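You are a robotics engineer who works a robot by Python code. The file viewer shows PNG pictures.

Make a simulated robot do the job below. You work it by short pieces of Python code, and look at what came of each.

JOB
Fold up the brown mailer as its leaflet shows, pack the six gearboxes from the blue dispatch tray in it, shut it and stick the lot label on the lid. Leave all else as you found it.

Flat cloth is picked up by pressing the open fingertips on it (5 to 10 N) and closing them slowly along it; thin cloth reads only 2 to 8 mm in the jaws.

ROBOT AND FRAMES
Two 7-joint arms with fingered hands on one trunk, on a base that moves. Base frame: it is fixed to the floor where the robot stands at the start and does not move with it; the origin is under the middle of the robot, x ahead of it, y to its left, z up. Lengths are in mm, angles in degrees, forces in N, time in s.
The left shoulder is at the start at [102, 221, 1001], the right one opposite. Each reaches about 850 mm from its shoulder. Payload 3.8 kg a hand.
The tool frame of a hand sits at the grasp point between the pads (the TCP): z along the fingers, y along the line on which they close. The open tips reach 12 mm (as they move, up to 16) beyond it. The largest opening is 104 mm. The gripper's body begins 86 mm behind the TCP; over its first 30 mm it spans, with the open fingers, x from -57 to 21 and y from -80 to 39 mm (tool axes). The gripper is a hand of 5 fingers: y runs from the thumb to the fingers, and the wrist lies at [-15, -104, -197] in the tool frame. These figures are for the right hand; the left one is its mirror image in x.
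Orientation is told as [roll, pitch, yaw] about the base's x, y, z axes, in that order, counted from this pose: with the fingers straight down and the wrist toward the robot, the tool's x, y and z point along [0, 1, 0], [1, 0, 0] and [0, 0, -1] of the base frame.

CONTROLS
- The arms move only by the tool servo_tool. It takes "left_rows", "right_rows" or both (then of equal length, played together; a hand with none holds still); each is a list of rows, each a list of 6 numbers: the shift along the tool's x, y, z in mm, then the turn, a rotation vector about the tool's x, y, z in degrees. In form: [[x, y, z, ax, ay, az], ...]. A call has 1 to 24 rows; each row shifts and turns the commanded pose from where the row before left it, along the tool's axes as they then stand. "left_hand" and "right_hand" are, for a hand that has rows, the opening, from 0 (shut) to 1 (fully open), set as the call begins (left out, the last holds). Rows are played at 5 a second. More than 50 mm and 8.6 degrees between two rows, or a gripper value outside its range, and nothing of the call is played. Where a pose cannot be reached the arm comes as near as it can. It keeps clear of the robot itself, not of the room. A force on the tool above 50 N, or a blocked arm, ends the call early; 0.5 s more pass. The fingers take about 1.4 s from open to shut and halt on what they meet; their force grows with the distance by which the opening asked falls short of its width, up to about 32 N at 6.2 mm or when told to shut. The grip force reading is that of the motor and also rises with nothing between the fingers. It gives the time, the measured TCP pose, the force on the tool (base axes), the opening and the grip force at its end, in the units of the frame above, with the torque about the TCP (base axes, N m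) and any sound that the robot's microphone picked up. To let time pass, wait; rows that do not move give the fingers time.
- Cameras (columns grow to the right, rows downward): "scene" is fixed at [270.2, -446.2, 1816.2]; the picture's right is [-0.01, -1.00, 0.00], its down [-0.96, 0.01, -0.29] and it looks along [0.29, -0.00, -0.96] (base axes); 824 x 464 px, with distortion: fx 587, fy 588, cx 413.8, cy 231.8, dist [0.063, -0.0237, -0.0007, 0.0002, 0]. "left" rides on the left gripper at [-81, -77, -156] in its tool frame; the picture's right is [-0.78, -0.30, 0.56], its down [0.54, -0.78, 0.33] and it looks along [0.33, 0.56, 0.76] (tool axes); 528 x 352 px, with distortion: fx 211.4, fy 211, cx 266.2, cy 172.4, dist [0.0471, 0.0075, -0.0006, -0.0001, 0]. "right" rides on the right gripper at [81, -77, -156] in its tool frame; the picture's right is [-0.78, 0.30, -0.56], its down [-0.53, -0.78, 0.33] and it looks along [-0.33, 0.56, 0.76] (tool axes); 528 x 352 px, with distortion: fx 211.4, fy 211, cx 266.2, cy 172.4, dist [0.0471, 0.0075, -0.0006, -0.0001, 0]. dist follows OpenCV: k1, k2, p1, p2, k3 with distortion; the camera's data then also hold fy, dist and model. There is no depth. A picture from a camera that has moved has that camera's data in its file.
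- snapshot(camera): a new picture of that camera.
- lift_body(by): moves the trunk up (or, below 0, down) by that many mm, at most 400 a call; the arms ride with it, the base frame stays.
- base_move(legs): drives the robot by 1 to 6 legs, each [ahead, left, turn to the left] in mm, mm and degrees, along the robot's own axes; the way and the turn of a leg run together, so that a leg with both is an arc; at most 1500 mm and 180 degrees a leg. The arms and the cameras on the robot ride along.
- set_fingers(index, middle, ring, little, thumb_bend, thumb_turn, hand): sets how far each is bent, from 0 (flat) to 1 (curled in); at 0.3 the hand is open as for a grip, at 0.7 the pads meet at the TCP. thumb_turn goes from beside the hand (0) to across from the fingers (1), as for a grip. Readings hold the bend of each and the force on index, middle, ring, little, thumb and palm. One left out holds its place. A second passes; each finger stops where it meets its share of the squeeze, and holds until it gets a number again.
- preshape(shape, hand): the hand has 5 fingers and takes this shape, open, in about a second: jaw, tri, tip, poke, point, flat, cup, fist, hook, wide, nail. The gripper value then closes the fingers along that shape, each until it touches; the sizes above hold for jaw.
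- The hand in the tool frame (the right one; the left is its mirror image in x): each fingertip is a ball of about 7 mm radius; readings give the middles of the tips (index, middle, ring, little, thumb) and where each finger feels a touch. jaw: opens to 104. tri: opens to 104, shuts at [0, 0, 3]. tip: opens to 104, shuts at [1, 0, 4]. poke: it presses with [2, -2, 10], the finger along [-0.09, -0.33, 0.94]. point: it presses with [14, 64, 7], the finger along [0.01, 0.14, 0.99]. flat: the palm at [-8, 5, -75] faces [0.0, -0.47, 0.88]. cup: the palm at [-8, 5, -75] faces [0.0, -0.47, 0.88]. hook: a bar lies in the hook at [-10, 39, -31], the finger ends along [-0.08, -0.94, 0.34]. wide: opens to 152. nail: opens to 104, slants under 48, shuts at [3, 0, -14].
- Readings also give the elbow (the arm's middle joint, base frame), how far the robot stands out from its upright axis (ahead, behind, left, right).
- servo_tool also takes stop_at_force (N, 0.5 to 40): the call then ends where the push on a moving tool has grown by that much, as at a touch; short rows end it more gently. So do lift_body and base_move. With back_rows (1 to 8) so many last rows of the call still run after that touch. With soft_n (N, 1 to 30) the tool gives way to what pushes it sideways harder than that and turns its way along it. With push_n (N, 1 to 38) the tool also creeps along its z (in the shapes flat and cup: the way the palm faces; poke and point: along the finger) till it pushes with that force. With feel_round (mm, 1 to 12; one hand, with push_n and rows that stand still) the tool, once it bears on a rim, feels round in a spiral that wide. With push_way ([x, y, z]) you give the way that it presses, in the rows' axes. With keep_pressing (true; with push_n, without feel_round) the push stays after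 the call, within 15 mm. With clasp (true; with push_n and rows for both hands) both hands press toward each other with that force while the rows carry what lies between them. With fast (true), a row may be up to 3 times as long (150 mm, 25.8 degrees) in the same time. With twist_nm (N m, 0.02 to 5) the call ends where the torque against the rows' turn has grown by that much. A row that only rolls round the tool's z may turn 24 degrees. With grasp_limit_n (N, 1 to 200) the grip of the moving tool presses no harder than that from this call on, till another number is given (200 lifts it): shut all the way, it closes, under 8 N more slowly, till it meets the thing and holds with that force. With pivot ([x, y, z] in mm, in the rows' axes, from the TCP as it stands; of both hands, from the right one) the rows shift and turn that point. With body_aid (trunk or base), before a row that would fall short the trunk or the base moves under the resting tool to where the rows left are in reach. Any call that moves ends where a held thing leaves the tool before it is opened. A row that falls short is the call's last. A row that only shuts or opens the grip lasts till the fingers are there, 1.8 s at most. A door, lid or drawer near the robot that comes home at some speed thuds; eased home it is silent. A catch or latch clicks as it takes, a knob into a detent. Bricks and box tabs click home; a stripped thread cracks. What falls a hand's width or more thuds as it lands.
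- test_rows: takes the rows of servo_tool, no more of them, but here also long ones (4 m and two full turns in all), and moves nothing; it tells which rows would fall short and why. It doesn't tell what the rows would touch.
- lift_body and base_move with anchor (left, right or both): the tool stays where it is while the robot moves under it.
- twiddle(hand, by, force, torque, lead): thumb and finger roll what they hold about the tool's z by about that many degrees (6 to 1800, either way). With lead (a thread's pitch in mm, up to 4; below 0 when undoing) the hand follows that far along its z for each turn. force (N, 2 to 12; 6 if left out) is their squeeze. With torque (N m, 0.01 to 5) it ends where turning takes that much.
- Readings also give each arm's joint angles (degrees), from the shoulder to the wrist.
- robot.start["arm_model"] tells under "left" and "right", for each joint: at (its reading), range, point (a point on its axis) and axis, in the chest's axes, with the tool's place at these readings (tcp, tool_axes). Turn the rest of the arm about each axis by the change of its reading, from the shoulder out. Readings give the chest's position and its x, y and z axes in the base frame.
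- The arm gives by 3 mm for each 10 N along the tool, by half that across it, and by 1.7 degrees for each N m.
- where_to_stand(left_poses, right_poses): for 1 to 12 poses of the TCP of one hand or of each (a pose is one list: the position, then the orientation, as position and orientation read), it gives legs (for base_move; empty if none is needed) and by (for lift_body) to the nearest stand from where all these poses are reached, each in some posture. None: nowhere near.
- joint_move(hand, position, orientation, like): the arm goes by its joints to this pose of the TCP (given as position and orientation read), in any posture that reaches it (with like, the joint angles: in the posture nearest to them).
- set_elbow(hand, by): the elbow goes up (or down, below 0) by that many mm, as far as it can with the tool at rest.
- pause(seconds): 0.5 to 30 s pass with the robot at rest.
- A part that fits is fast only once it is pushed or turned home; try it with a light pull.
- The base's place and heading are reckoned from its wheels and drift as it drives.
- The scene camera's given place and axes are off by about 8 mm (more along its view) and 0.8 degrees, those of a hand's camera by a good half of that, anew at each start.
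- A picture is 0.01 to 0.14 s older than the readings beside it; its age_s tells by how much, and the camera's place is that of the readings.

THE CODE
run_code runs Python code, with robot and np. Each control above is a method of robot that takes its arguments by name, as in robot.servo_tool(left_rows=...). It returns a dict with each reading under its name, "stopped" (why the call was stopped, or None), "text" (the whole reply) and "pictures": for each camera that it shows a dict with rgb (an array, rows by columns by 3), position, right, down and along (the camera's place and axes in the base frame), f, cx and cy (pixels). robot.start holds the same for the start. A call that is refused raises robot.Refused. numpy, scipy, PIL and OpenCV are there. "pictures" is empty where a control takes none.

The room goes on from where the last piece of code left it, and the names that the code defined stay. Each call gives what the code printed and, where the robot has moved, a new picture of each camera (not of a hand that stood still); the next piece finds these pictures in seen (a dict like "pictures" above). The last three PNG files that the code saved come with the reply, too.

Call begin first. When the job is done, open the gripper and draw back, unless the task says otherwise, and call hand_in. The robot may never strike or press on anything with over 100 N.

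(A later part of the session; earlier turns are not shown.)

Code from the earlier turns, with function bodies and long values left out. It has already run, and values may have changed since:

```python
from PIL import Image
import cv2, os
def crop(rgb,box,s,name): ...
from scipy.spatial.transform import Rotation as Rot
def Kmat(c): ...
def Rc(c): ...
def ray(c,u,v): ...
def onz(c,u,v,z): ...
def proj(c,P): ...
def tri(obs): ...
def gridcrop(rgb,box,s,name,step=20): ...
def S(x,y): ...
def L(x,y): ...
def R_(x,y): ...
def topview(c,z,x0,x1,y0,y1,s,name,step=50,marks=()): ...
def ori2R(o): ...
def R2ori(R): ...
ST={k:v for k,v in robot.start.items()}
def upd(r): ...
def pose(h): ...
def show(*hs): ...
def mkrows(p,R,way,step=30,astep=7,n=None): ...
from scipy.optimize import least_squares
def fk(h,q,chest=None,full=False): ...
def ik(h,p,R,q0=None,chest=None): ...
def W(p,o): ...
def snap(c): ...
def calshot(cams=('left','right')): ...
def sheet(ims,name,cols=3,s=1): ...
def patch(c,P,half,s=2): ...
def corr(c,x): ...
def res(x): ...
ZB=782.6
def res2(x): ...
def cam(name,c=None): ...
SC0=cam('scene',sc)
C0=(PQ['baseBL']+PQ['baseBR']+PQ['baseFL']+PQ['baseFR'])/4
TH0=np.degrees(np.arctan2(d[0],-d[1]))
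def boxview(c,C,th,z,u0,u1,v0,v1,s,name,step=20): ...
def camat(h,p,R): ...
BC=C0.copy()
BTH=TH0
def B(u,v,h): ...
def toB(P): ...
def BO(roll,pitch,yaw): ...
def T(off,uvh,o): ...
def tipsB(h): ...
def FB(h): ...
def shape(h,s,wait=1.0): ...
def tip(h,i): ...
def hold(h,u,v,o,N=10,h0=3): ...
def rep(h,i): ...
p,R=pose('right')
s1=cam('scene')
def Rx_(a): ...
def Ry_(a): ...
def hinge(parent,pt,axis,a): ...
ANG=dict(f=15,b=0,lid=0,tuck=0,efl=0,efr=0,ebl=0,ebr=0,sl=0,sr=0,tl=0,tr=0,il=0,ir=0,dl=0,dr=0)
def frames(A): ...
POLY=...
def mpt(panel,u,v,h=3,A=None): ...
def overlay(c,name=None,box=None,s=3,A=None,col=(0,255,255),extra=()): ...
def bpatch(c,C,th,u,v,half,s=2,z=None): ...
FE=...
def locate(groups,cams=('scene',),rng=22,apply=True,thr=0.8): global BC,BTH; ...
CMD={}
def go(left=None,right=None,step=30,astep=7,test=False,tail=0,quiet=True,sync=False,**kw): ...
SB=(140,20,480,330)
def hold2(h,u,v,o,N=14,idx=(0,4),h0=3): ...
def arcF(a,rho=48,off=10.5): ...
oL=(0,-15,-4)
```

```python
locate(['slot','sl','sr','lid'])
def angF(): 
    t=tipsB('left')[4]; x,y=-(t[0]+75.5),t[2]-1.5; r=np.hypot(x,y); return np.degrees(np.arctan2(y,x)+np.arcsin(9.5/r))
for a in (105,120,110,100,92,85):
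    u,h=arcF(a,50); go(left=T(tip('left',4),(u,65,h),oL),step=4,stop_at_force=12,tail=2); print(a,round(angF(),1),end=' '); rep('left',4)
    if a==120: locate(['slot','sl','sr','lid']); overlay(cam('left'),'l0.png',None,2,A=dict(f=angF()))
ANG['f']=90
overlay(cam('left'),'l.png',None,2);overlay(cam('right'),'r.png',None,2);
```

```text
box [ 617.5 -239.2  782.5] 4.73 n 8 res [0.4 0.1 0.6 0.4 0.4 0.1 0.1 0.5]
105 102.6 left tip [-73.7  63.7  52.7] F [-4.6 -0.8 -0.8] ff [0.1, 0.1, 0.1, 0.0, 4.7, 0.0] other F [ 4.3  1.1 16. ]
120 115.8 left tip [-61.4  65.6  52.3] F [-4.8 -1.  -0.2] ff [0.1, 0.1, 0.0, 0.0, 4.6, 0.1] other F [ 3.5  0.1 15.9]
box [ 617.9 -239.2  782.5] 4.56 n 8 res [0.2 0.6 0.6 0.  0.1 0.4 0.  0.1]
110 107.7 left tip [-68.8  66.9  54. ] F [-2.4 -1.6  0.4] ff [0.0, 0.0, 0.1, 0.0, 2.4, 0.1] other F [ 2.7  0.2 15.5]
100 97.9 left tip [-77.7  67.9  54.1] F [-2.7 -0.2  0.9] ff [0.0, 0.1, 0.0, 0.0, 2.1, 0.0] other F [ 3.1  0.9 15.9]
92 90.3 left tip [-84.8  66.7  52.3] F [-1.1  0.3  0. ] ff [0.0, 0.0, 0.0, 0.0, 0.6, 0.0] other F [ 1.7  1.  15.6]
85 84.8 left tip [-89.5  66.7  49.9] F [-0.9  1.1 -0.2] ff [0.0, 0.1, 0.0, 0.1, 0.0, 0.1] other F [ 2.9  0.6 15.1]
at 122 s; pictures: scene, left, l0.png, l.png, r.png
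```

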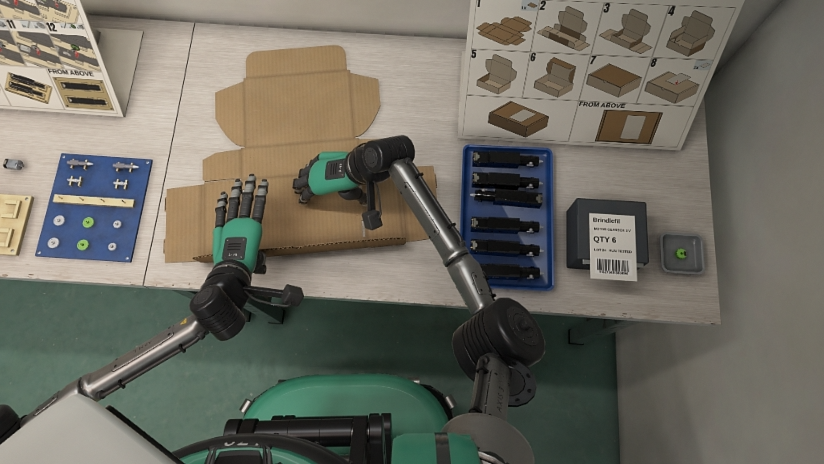

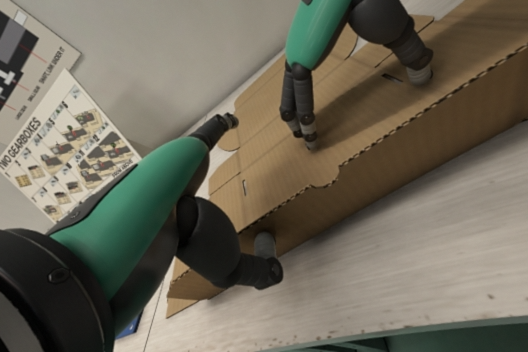

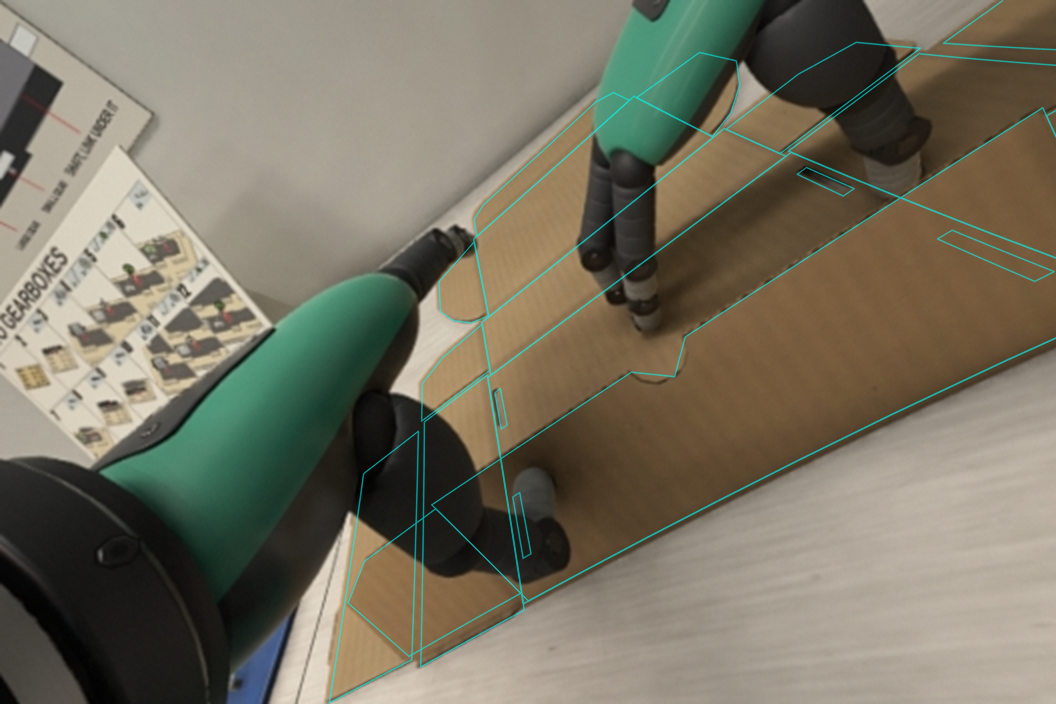

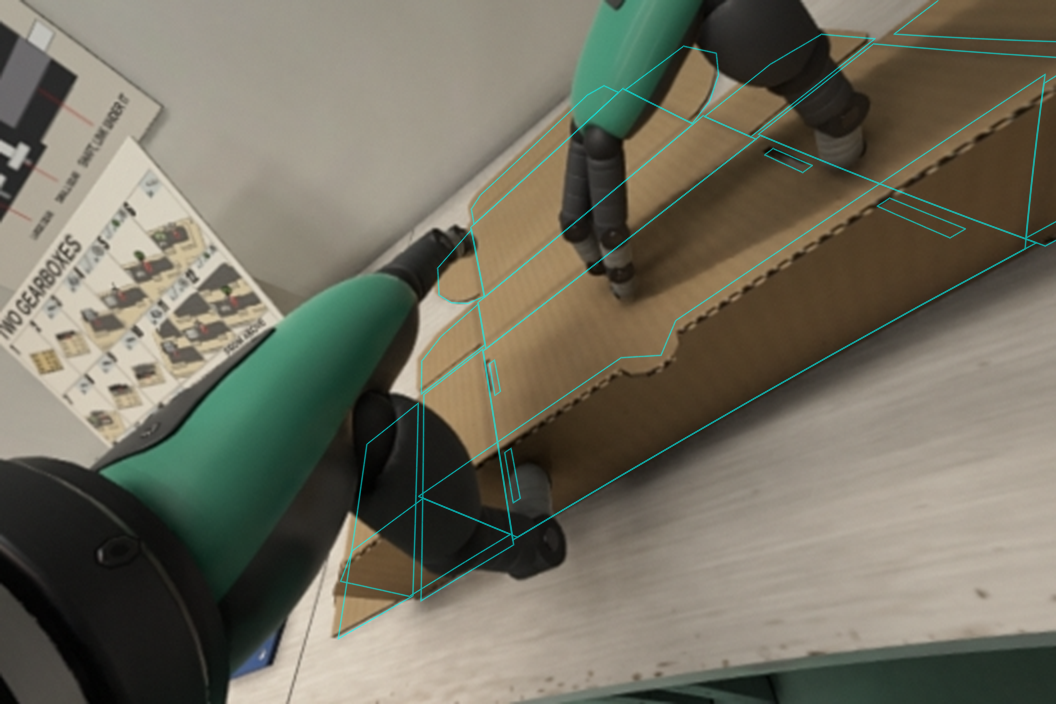

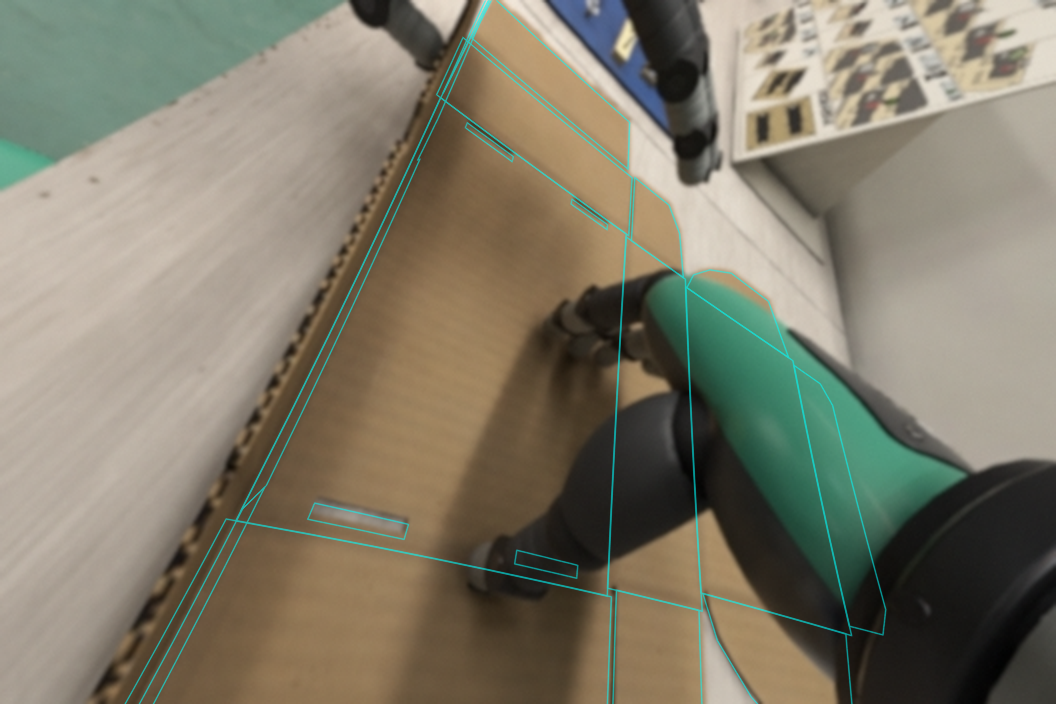

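```python
for a in (105,120,127,105,90,75):
    u,h=arcF(a,50); go(left=T(tip('left',4),(u,65,h),oL),step=5,stop_at_force=12,tail=3 if a==127 else 0); print(a,round(angF(),1),end=' '); rep('left',4)
go(left=T(tip('left',4),(-110,70,100),oL))
locate(['slot','sl','sr','lid'])
overlay(cam('left'),'l.png',None,2);overlay(cam('right'),'r.png',None,2);
```

```text
105 101.3 left tip [-75.5  66.5  50. ] F [-2.1  0.9 -0.4] ff [0.0, 0.1, 0.0, 0.0, 2.5, 0.0] other F [ 3.4 -0.4 15.7]
120 116.1 left tip [-61.2  66.7  52.2] F [-4.9  0.6 -0.3] ff [0.0, 0.0, 0.0, 0.0, 4.0, 0.0] other F [ 5.   1.7 15.9]
127 124.3 left tip [-55.4  65.9  47.9] F [-4.5 -0.1  0.8] ff [0.0, 0.1, 0.1, 0.0, 4.3, 0.1] other F [ 3.4  0.2 15.8]
105 103.5 left tip [-73.1  68.1  52.6] F [-1. -0.  1.] ff [0.0, 0.0, 0.0, 0.0, 1.0, 0.0] other F [ 2.9  0.7 15.5]
90 88.6 left tip [-86.3  67.4  53.3] F [ 0.2 -0.2 -0.6] ff [0.0, 0.0, 0.0, 0.0, 0.1, 0.0] other F [ 2.8 -0.6 16.1]
75 73.5 left tip [-99.5  66.4  49. ] F [0.4 0.8 0. ] ff [0.0, 0.0, 0.0, 0.0, 0.1, 0.0] other F [ 3.2  0.9 16.2]
box [ 617.8 -239.2  782.5] 4.54 n 8 res [0.2 0.1 0.4 0.1 0.1 0.4 0.1 0.1]
at 135 s; pictures: scene, left, l.png, r.png
```

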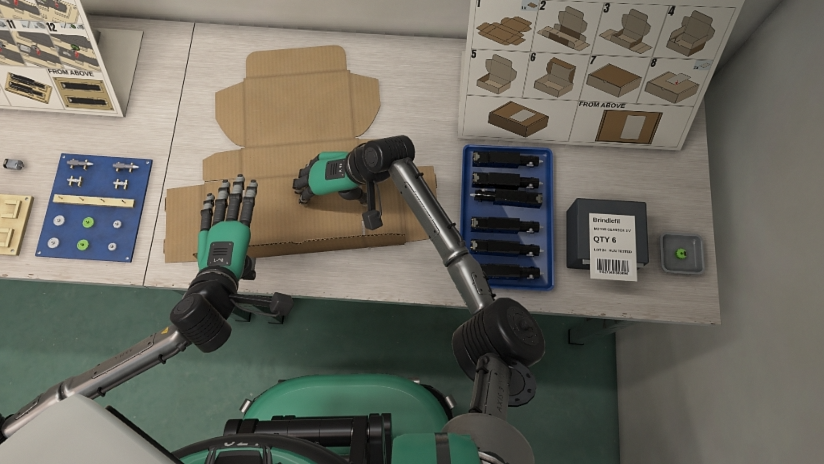

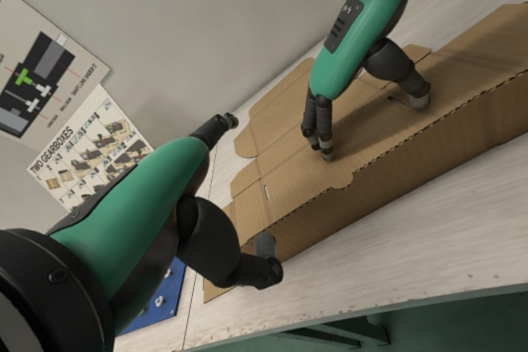

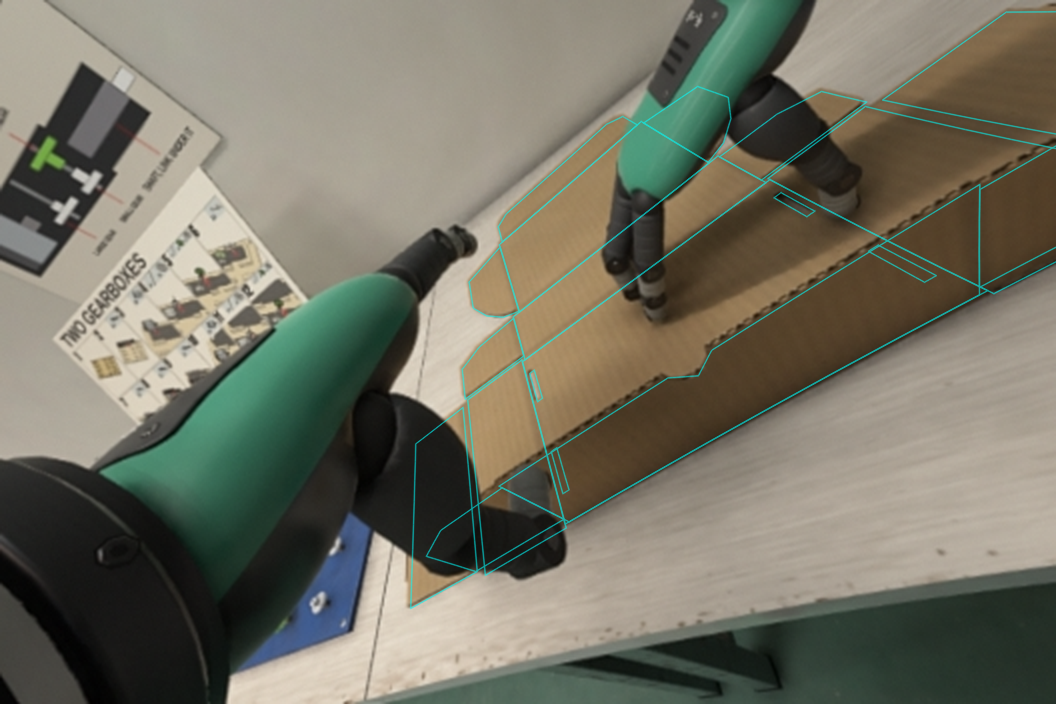

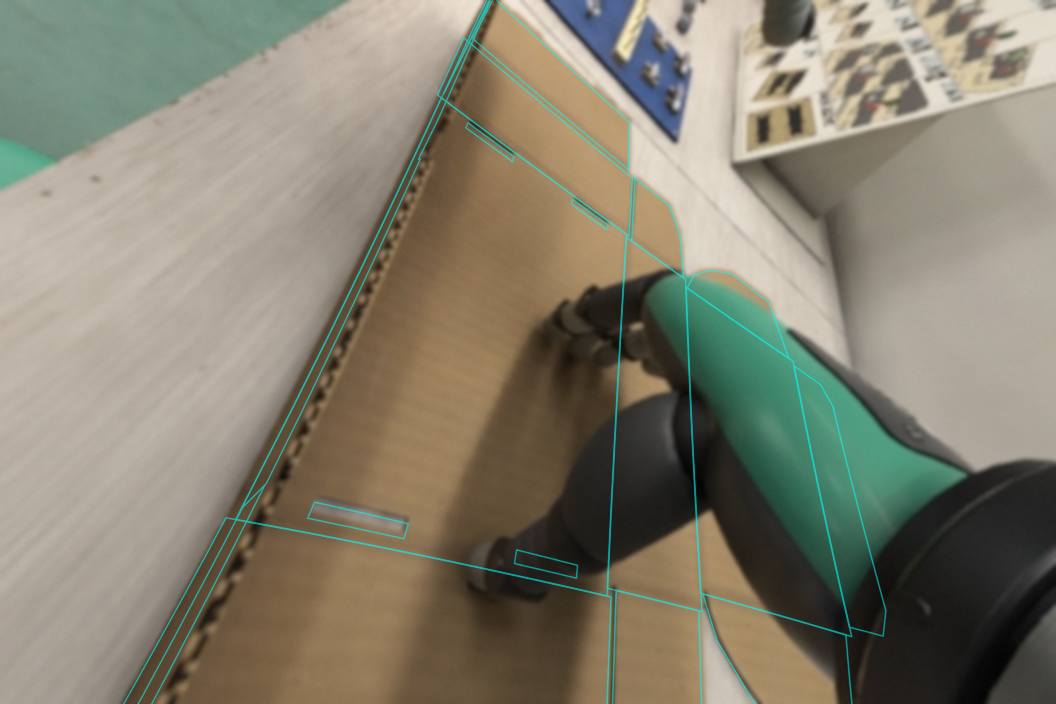

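```python
ANG['f']=93
p,R=pose('right'); go(right=(p+[0,0,25],R),step=10); go(right=(p+[0,0,230],R),left=W([620,-60,1040],[0,0,0]))
r=upd(robot.lift_body(by=-130)); CMD.clear(); show(); print(ST['chest position'])
shape('left','nail',1.0)
upd(robot.servo_tool(left_rows=[[0]*6]*6,left_hand=0.38)); print(ST['left_fingertips'],ST['left_bend'])
upd(robot.set_fingers(thumb_bend=1,hand='left')); upd(robot.pause(seconds=1.5)); print(ST['left_fingertips'],ST['left_bend'])
go(left=[T(tip('left',0),(292,135,100),(0,0,0)),T(tip('left',0),(292,135,8),(0,0,0)),T(tip('left',0),(200,135,170),(0,0,0)),T(tip('left',0),(80,135,200),(0,0,0)),T(tip('left',0),(-60,135,140),(0,0,0))],test=True)
```

```text
off target right [-1.5 -4.8 -8.3] 1.7
left p [619.  -58.5 911.2] o [-0.3  0.1 -0.1] F [ 0.2 -0.6  0.5] w 110.8 ff [0.1, 0.1, 0.0, 0.0, 0.1, 0.1] q [44, 41, -20, 128, 37, -103, 39]
right p [ 636.1 -296.8  893.3] o [-0.8 -1.  85. ] F [ 0.   0.3 -0.2] w 101.9 ff [0.0, 0.0, 0.0, 0.1, 0.0, 0.1] q [62, 24, -35, 97, 75, -93, -35]
[152.7, -257.0, 1092.2]
left nail [[0.5, 58.5, 1.9], [8.6, -3.7, -47.0], [25.4, -7.5, -55.2], [36.8, -9.0, -62.3], [-1.6, -59.4, 1.6]]
[[-1.2, 27.6, -14.5], [8.6, -3.7, -47.0], [25.4, -7.5, -55.2], [36.0, -8.2, -61.4], [-1.1, -26.7, -14.0]] [0.65, 0.93, 0.95, 0.96, 0.44, 1.0]
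[[-1.3, 28.2, -13.6], [9.0, -4.2, -46.7], [25.4, -7.5, -55.2], [36.0, -8.2, -61.4], [-9.8, 35.4, -33.1]] [0.63, 0.93, 0.95, 0.96, 1.0, 0.94]
left hand would fall short: row 6 (row 6: joint 4 at its end (1 is at the shoulder); short by 21.0 mm and 0.0 degrees; the last pose is in reach with the trunk moved by 50.0 mm; with body_aid the robot looks for a place from which the rows are in reach)
at 150 s; pictures: scene, right, left
```

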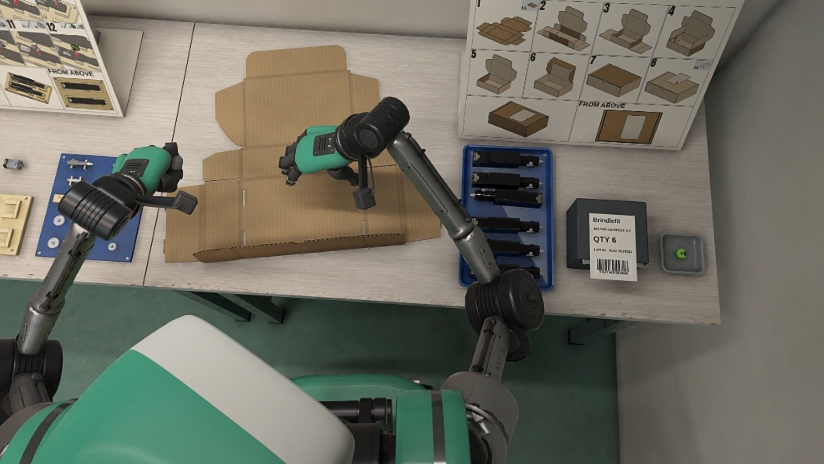

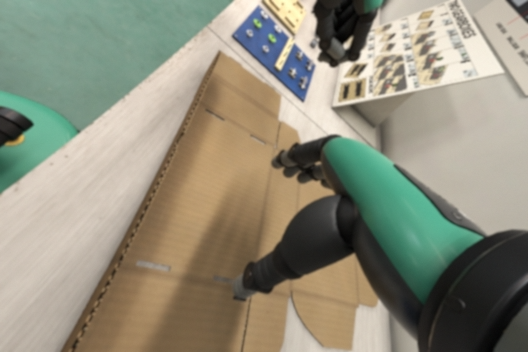

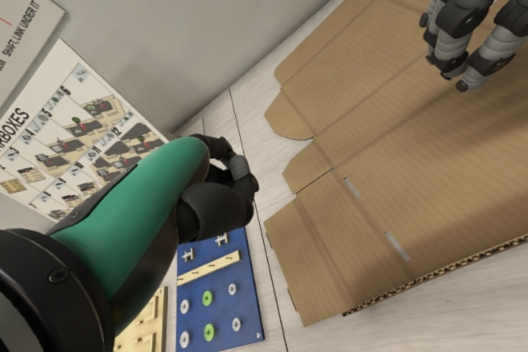

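```python
go(right=T([3,0,2],(-8,-45,90),(0,-1.5,82)))
hold2('right',-8,-45,(0,-1.5,82),N=16)
locate(['slot','sl','sr','lid'])
go(left=T(tip('left',0),(294,135,110),(0,0,0)))
go(left=T(tip('left',0),(294,135,24),(0,0,0)))
go(left=T(tip('left',0),(294,135,2),(0,0,0)),step=3,stop_at_force=3); rep('left',0); print(ST.get('left_touch'),ST['left_fingertips'])
overlay(cam('left'),'l.png',(150,80,400,300),5);
```

```text
STOPPED: stopped in row 6 (right hand): the force on the tool changed by as much as was asked; the commanded pose now lies on the row's line, as far along as the tool got
hold right [[  -0.6   15.9   11.1]
 [ -11.7 -102.6    9.4]] [-0.5 -2.2 17. ] [0.0, 8.2, 0.1, 0.0, 7.8, 0.0]
box [ 617.8 -239.1  782.5] 4.53 n 10 res [0.  0.  0.5 0.5 0.  0.  0.  0.  0.  0. ]
STOPPED: stopped in row 8 (left hand): the force on the tool changed by as much as was asked; the commanded pose now lies on the row's line, as far along as the tool got
left tip [296.8 135.    7.2] F [0.9 0.6 1. ] ff [1.2, 0.0, 0.1, 0.1, 0.0, 0.1] other F [-1.  -4.  15.6]
[[-4.9, 25.1, -6.1], None, None, None, None] [[-1.3, 28.2, -13.6], [9.0, -4.2, -46.7], [25.4, -7.5, -55.2], [36.0, -8.2, -61.4], [-9.8, 35.1, -33.4]]
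at 163 s; pictures: scene, right, left, l.png
```

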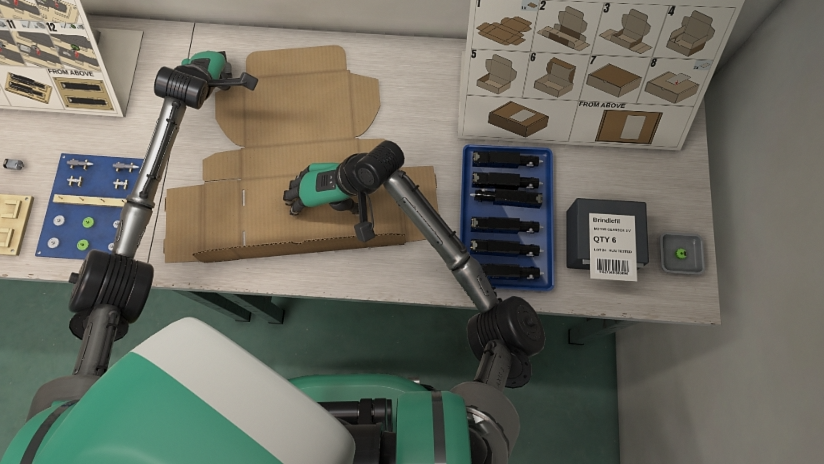

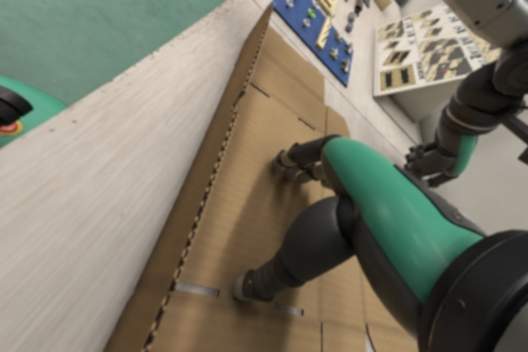

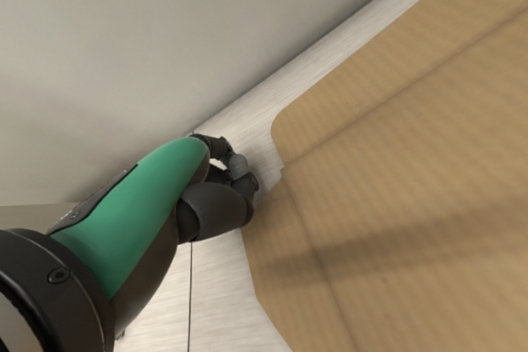

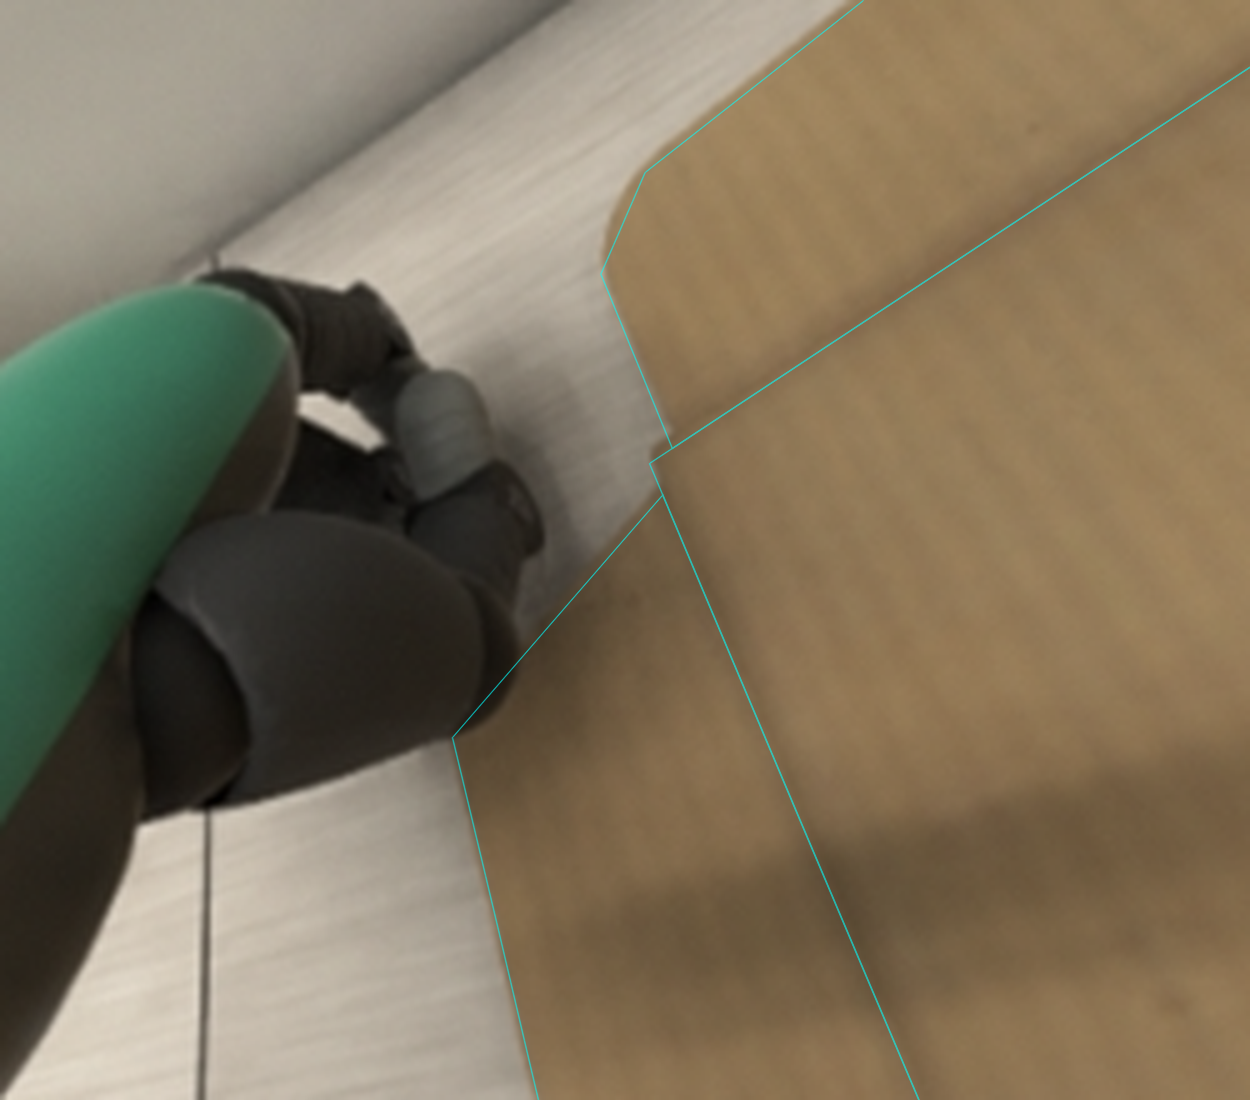

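```python
def vecB(du,dv,dh): return B(du,dv,dh)-B(0,0,0)
def rel(h,du,dv,dh,n=1,tail=0,**kw):
    p,R=pose(h); d=R.T@vecB(du,dv,dh)/n
    if 'push_n' in kw and 'push_way' not in kw: kw['push_way']=list(map(float,R.T@[0,0,-1]))
    r=upd(robot.servo_tool(**{h+'_rows':[[*map(float,d),0,0,0]]*n+[[0]*6]*tail},**kw))
    if h in CMD:
        if r['stopped'] or 'push_n' in kw or 'soft_n' in kw: CMD.pop(h)
        else: CMD[h]=(CMD[h][0]+vecB(du,dv,dh),CMD[h][1])
    return r
def touchB(h):
    p,R=pose(h); return [None if t is None else toB(p+R@np.array(t)).round(1).tolist() for t in ST.get(h+'_touch',[])]
rel('left',0,0,0,3,push_n=3); rep('left',0)
rel('left',-12,0,0,6,tail=2,push_n=3); rep('left',0); print(touchB('left'))
for i in range(4):
    rel('left',-3,0,0,3,tail=2,push_n=3); rep('left',0); print(touchB('left'))
    if FB('left')[0]>9: break
```

```text
left tip [295.6 135.    7.2] F [ 0.6 -0.9  3.2] ff [2.9, 0.0, 0.1, 0.0, 0.0, 0.0] other F [-0.7 -3.1 15.8]
left tip [284.6 136.1   8.3] F [-0.  -0.1  3. ] ff [2.7, 0.1, 0.1, 0.0, 0.0, 0.0] other F [-0.8 -2.3 14.4]
[[280.2, 131.0, 1.0], None, None, None, None]
left tip [282.7 137.4   6.9] F [ 1.4 -0.1  3.3] ff [3.0, 0.0, 0.0, 0.0, 0.1, 0.1] other F [-1.3 -3.5 16.1]
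[[278.7, 132.3, 0.1], None, None, None, None]
left tip [277.6 135.6   8.4] F [ 1.8 -0.9  3.4] ff [3.7, 0.1, 0.0, 0.0, 0.0, 0.1] other F [-0.5 -2.8 15.7]
[[273.3, 132.7, 1.5], None, None, None, None]
left tip [277.9 135.8   8. ] F [ 3.  -0.6  3.7] ff [4.6, 0.0, 0.0, 0.1, 0.0, 0.1] other F [-0.4 -1.4 15.7]
[[274.0, 133.8, 1.2], None, None, None, None]
left tip [275.7 135.7   7.4] F [6.  0.6 3.3] ff [6.8, 0.1, 0.0, 0.1, 0.0, 0.1] other F [-1.8 -2.5 16.1]
[[273.4, 133.6, 1.0], None, None, None, None]
at 174 s; pictures: scene, left
```

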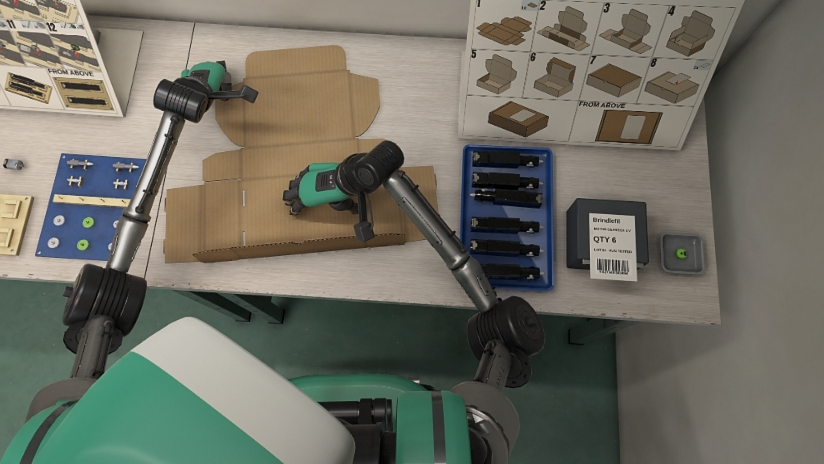

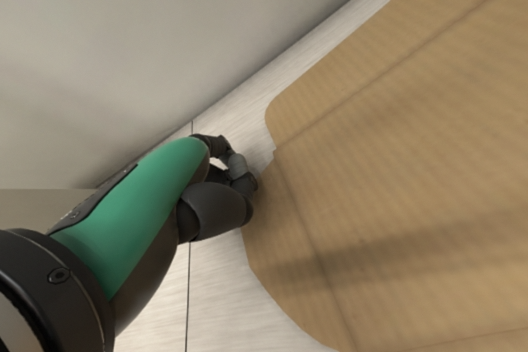

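```python
def way(h,du,dv,dh):
    p,R=pose(h); d=R.T@vecB(du,dv,dh); return list(map(float,d/np.linalg.norm(d)))
rel('left',0,0,12,6,tail=2,push_n=4.5,push_way=way('left',-1,0,0)); rep('left',0); print(touchB('left'))
overlay(cam('left'),'l.png',(150,40,528,352),3);
```

```text
left tip [274.7 136.1  17.5] F [3.9 1.5 0.4] ff [4.3, 0.0, 0.0, 0.1, 0.1, 0.0] other F [-3.1 -4.  15.7]
[[272.3, 132.9, 9.0], None, None, None, None]
at 179 s; pictures: scene, left, l.png
```

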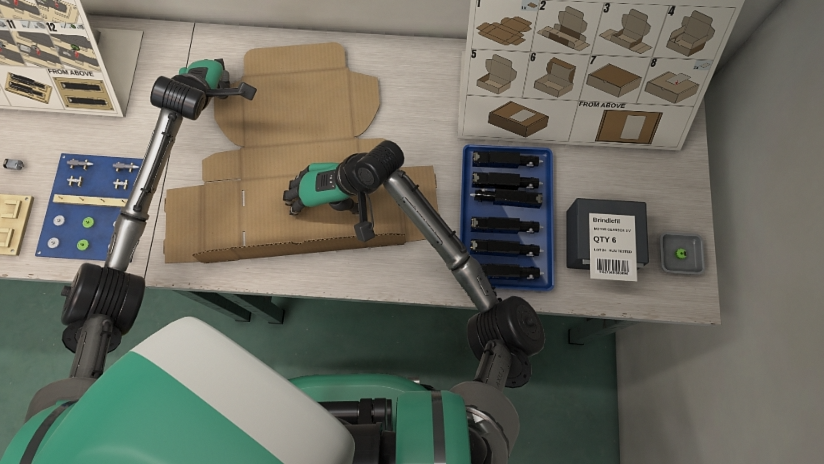

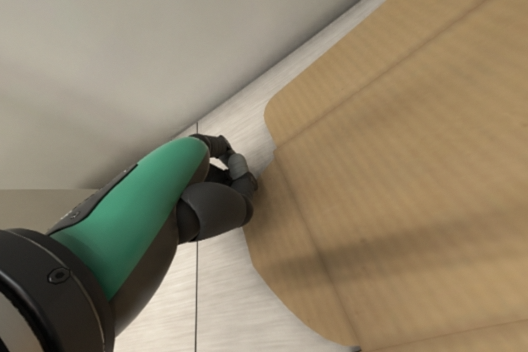

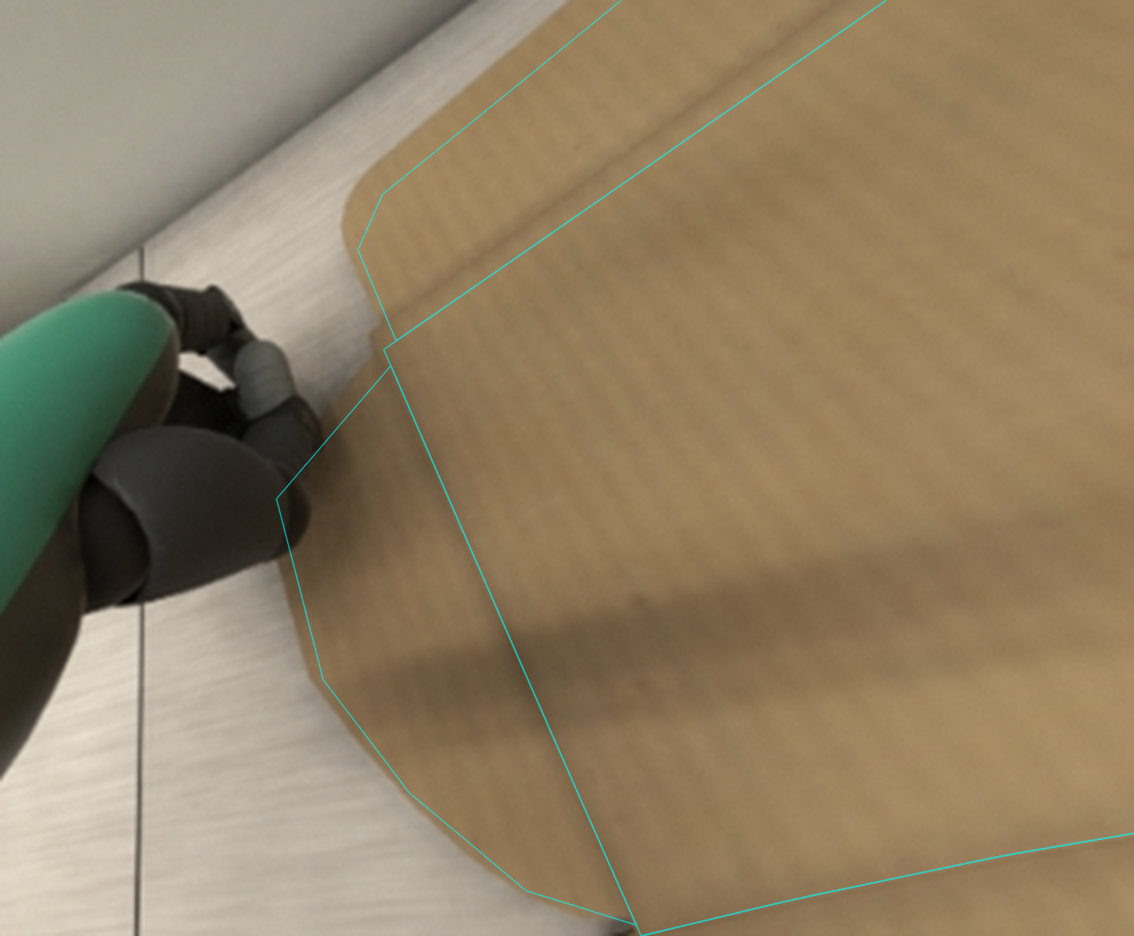

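```python
for i in range(4):
    t=tipsB('left')[0]; a=np.arctan2(t[2]-8,t[0]-75.5)+0.04
    rel('left',-16*np.sin(a),0,16*np.cos(a),6,tail=0,push_n=5,push_way=way('left',-np.cos(a),0,-np.sin(a))); rep('left',0); print(round(np.degrees(a),1),touchB('left'),ST['left_touch'])
    if ST['left_finger forces'][0]<2.5: break
overlay(cam('left'),'l.png',(150,0,528,352),3);
```

```text
left tip [273.5 138.2  33.1] F [ 4.2  1.6 -0.5] ff [4.2, 0.0, 0.0, 0.0, 0.1, 0.0] other F [-1.4 -2.3 17.3]
5.0 [[270.7, 134.6, 25.1], None, None, None, None] [[-4.4, 28.6, -5.4], None, None, None, None]
left tip [270.6 138.1  49.5] F [ 4.3 -0.1 -0.3] ff [4.4, 0.1, 0.0, 0.0, 0.0, 0.0] other F [-3.1 -1.4 16.1]
9.5 [[269.4, 134.9, 40.8], None, None, None, None] [[-3.9, 30.2, -4.7], None, None, None, None]
left tip [266.6 138.   64.6] F [ 4.4  0.2 -0.3] ff [4.0, 0.1, 0.0, 0.1, 0.0, 0.0] other F [-3.2 -2.  16.7]
14.3 [[265.9, 133.7, 56.4], None, None, None, None] [[-5.1, 30.7, -5.2], None, None, None, None]
left tip [260.6 137.6  79. ] F [4.3 3.  0. ] ff [4.5, 0.1, 0.0, 0.0, 0.1, 0.1] other F [-2.7 -2.3 15.4]
18.8 [[259.0, 134.2, 71.0], None, None, None, None] [[-4.1, 29.8, -5.4], None, None, None, None]
at 189 s; pictures: scene, left, l.png
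```

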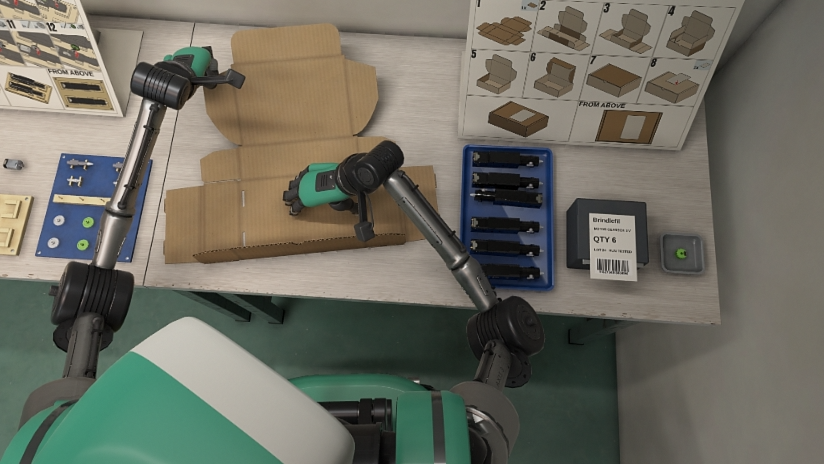

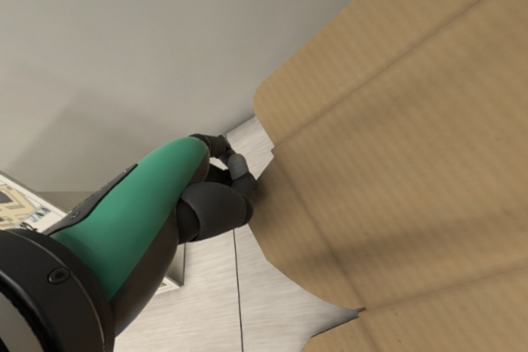

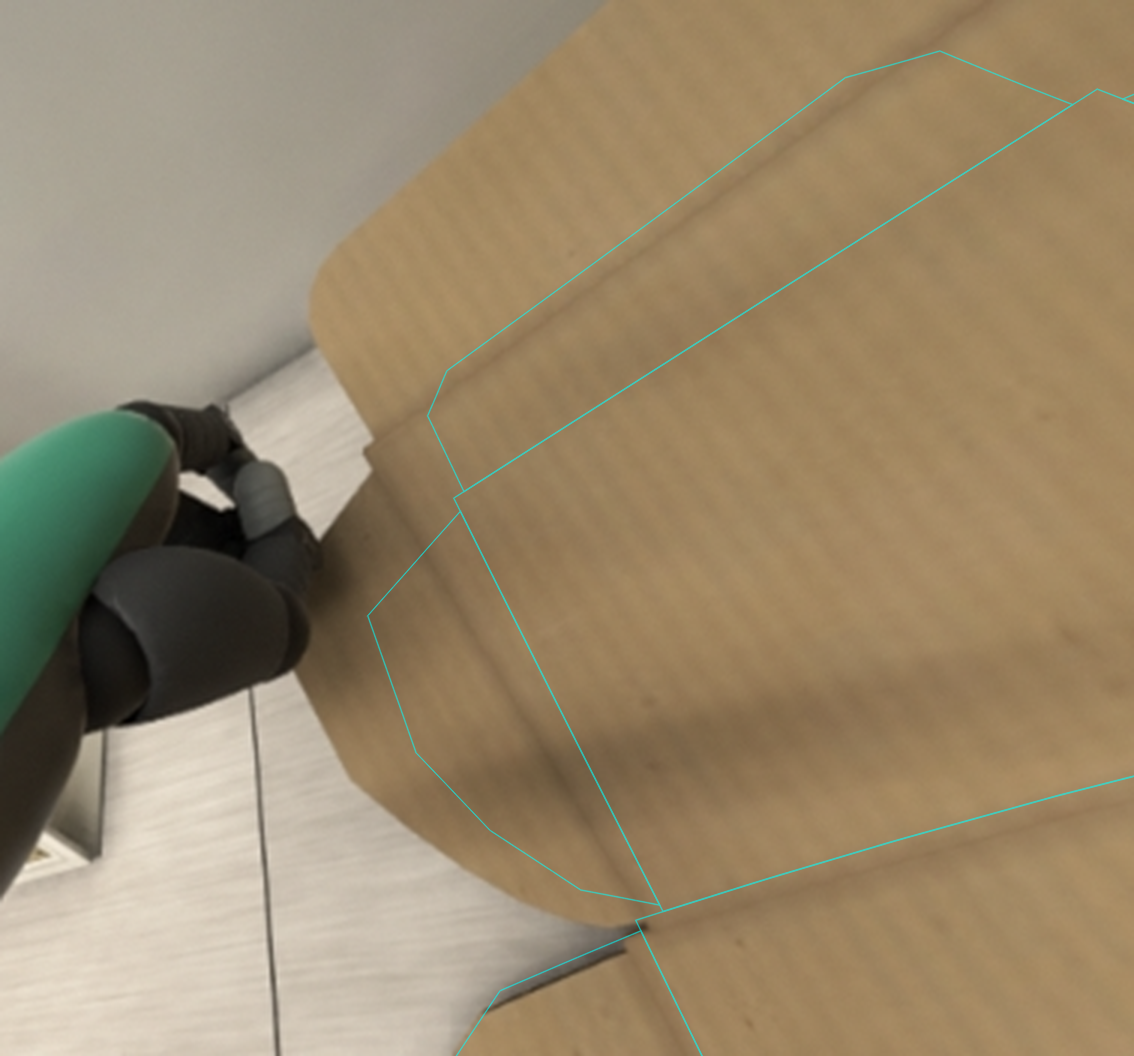

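```python
for i in range(5):
    t=tipsB('left')[0]; a=np.arctan2(t[2]-8,t[0]-75.5)+0.04
    rel('left',-17*np.sin(a),0,17*np.cos(a),5,tail=0,push_n=3.5,push_way=way('left',-np.cos(a),0,-np.sin(a))); rep('left',0); print(round(np.degrees(a),1),touchB('left'),ST['left_touch'])
    if ST['left_finger forces'][0]<1.5: break
overlay(cam('left'),'l.png',(150,0,528,352),3,A=dict(b=35,lid=15));
```

```text
left tip [249.5 137.2  96.4] F [-0.2  0.9  0.2] ff [0.1, 0.1, 0.1, 0.1, 0.1, 0.0] other F [-1.8 -3.6 16.6]
23.3 [[249.4, 134.3, 87.8], None, None, None, None] [[-4.1, 29.8, -5.4], None, None, None, None]
at 193 s; pictures: scene, left, l.png
```

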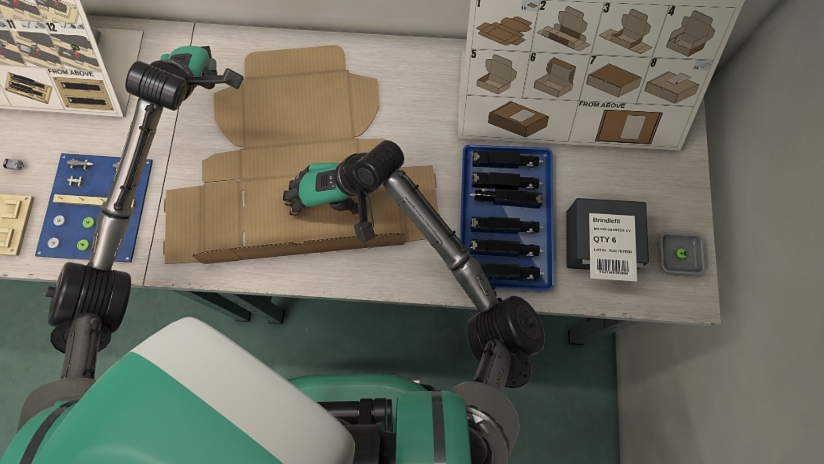

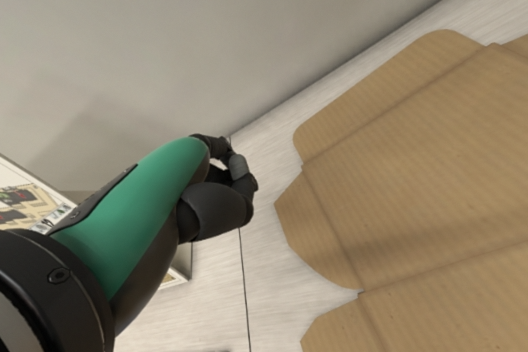

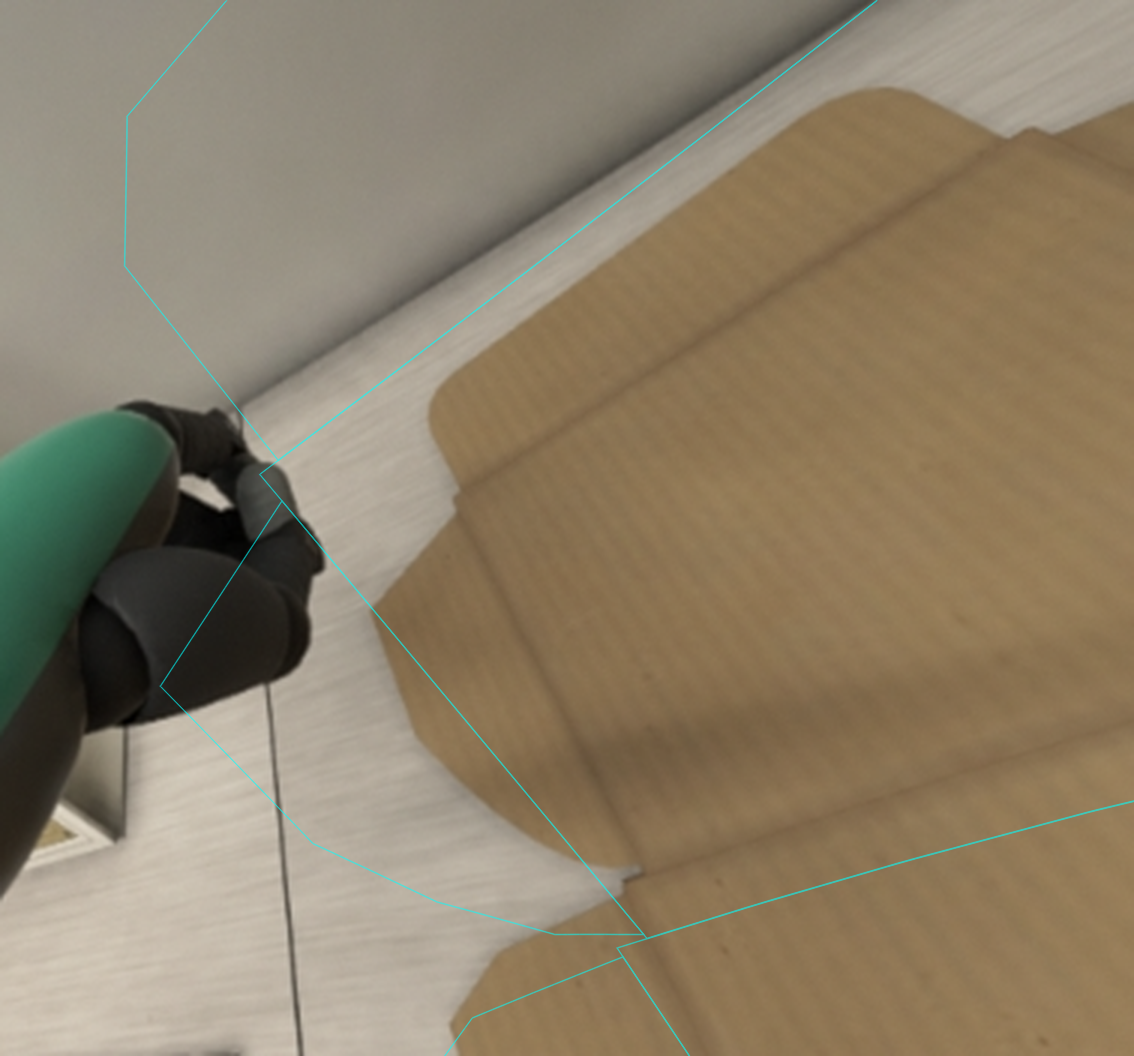

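```python
upd(robot.set_fingers(middle=0,ring=0,little=0,hand='left')); upd(robot.pause(seconds=3)); print(ST['left_fingertips'],ST['left_bend'])
locate(['slot','sl','sr','lid'])
def scoop(h,i,u,v,d,o,push=5,run=12):
    d=np.array(d,float)
    go(**{h:T(tip(h,i),(u,v,24),o)})
    go(**{h:T(tip(h,i),(u,v,2),o)},step=3,stop_at_force=2); rep(h,i)
    rel(h,0,0,0,2,push_n=3)
    rel(h,d[0]*run,d[1]*run,0,6,tail=1,push_n=3); rep(h,i)
    for k in range(7):
        rel(h,d[0]*2.5,d[1]*2.5,0,2,tail=2,push_n=3); f=-FB(h)[:2]@d
        if f>push-0.7: break
    rep(h,i); print(touchB(h))
go(left=T(tip('left',0),(292,130,90),(0,0,0)))
scoop('left',0,292,130,(-1,0),(0,0,0),run=10)
rel('left',0,0,14,6,push_n=4.5,push_way=way('left',-1,0,0)); rep('left',0)
rel('left',-2,0,22,8,tail=1,push_n=4.5,push_way=way('left',-1,0,-0.12)); rep('left',0); print(touchB('left'),ST['left_touch'],ST['left_fingertips'])
```

```text
[[-1.5, 29.1, -12.4], [11.0, 105.1, -19.6], [32.2, 98.3, -24.2], [52.4, 75.8, -36.7], [-4.9, 32.5, -26.9]] [0.61, 0.01, 0.0, 0.0, 1.0, 0.82]
box [ 617.1 -238.5  782.5] 4.93 n 10 res [0.1 8.4 0.1 0.8 0.6 0.1 0.4 0.1 0.1 0.4]
STOPPED: stopped in row 8 (left hand): the force on the tool changed by as much as was asked; the commanded pose now lies on the row's line, as far along as the tool got
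left tip [292.6 127.5   8.1] F [-0.5  0.   0.1] ff [0.0, 0.0, 0.1, 0.1, 0.0, 0.0] other F [-1.8 -1.3 14.9]
left tip [283.5 129.2   9. ] F [ 1.  -0.6  5.2] ff [0.0, 0.1, 0.0, 0.0, 0.0, 0.0] other F [-0.2 -2.5 16.2]
left tip [279.8 127.3   8.6] F [ 5.1 -0.1  2.5] ff [0.1, 0.0, 0.0, 0.0, 0.0, 0.1] other F [-1.4 -1.4 15.4]
[[278.2, 125.0, 0.6], None, None, None, None]
left tip [279.1 129.3  17.7] F [ 3.4 -0.3 -0.9] ff [0.0, 0.0, 0.0, 0.0, 0.1, 0.0] other F [-1.3 -1.9 16.4]
left tip [276.3 130.6  40. ] F [3.5 0.6 0.4] ff [0.0, 0.1, 0.0, 0.0, 0.0, 0.0] other F [-1.3 -2.1 16.3]
[[273.2, 127.3, 33.4], None, None, None, None] [[-4.1, 29.8, -5.4], None, None, None, None] [[-0.7, 32.9, -12.0], [11.5, 106.3, -19.9], [32.1, 96.2, -24.3], [52.4, 75.8, -36.7], [-4.5, 33.5, -26.9]]
at 217 s; pictures: scene, left
```

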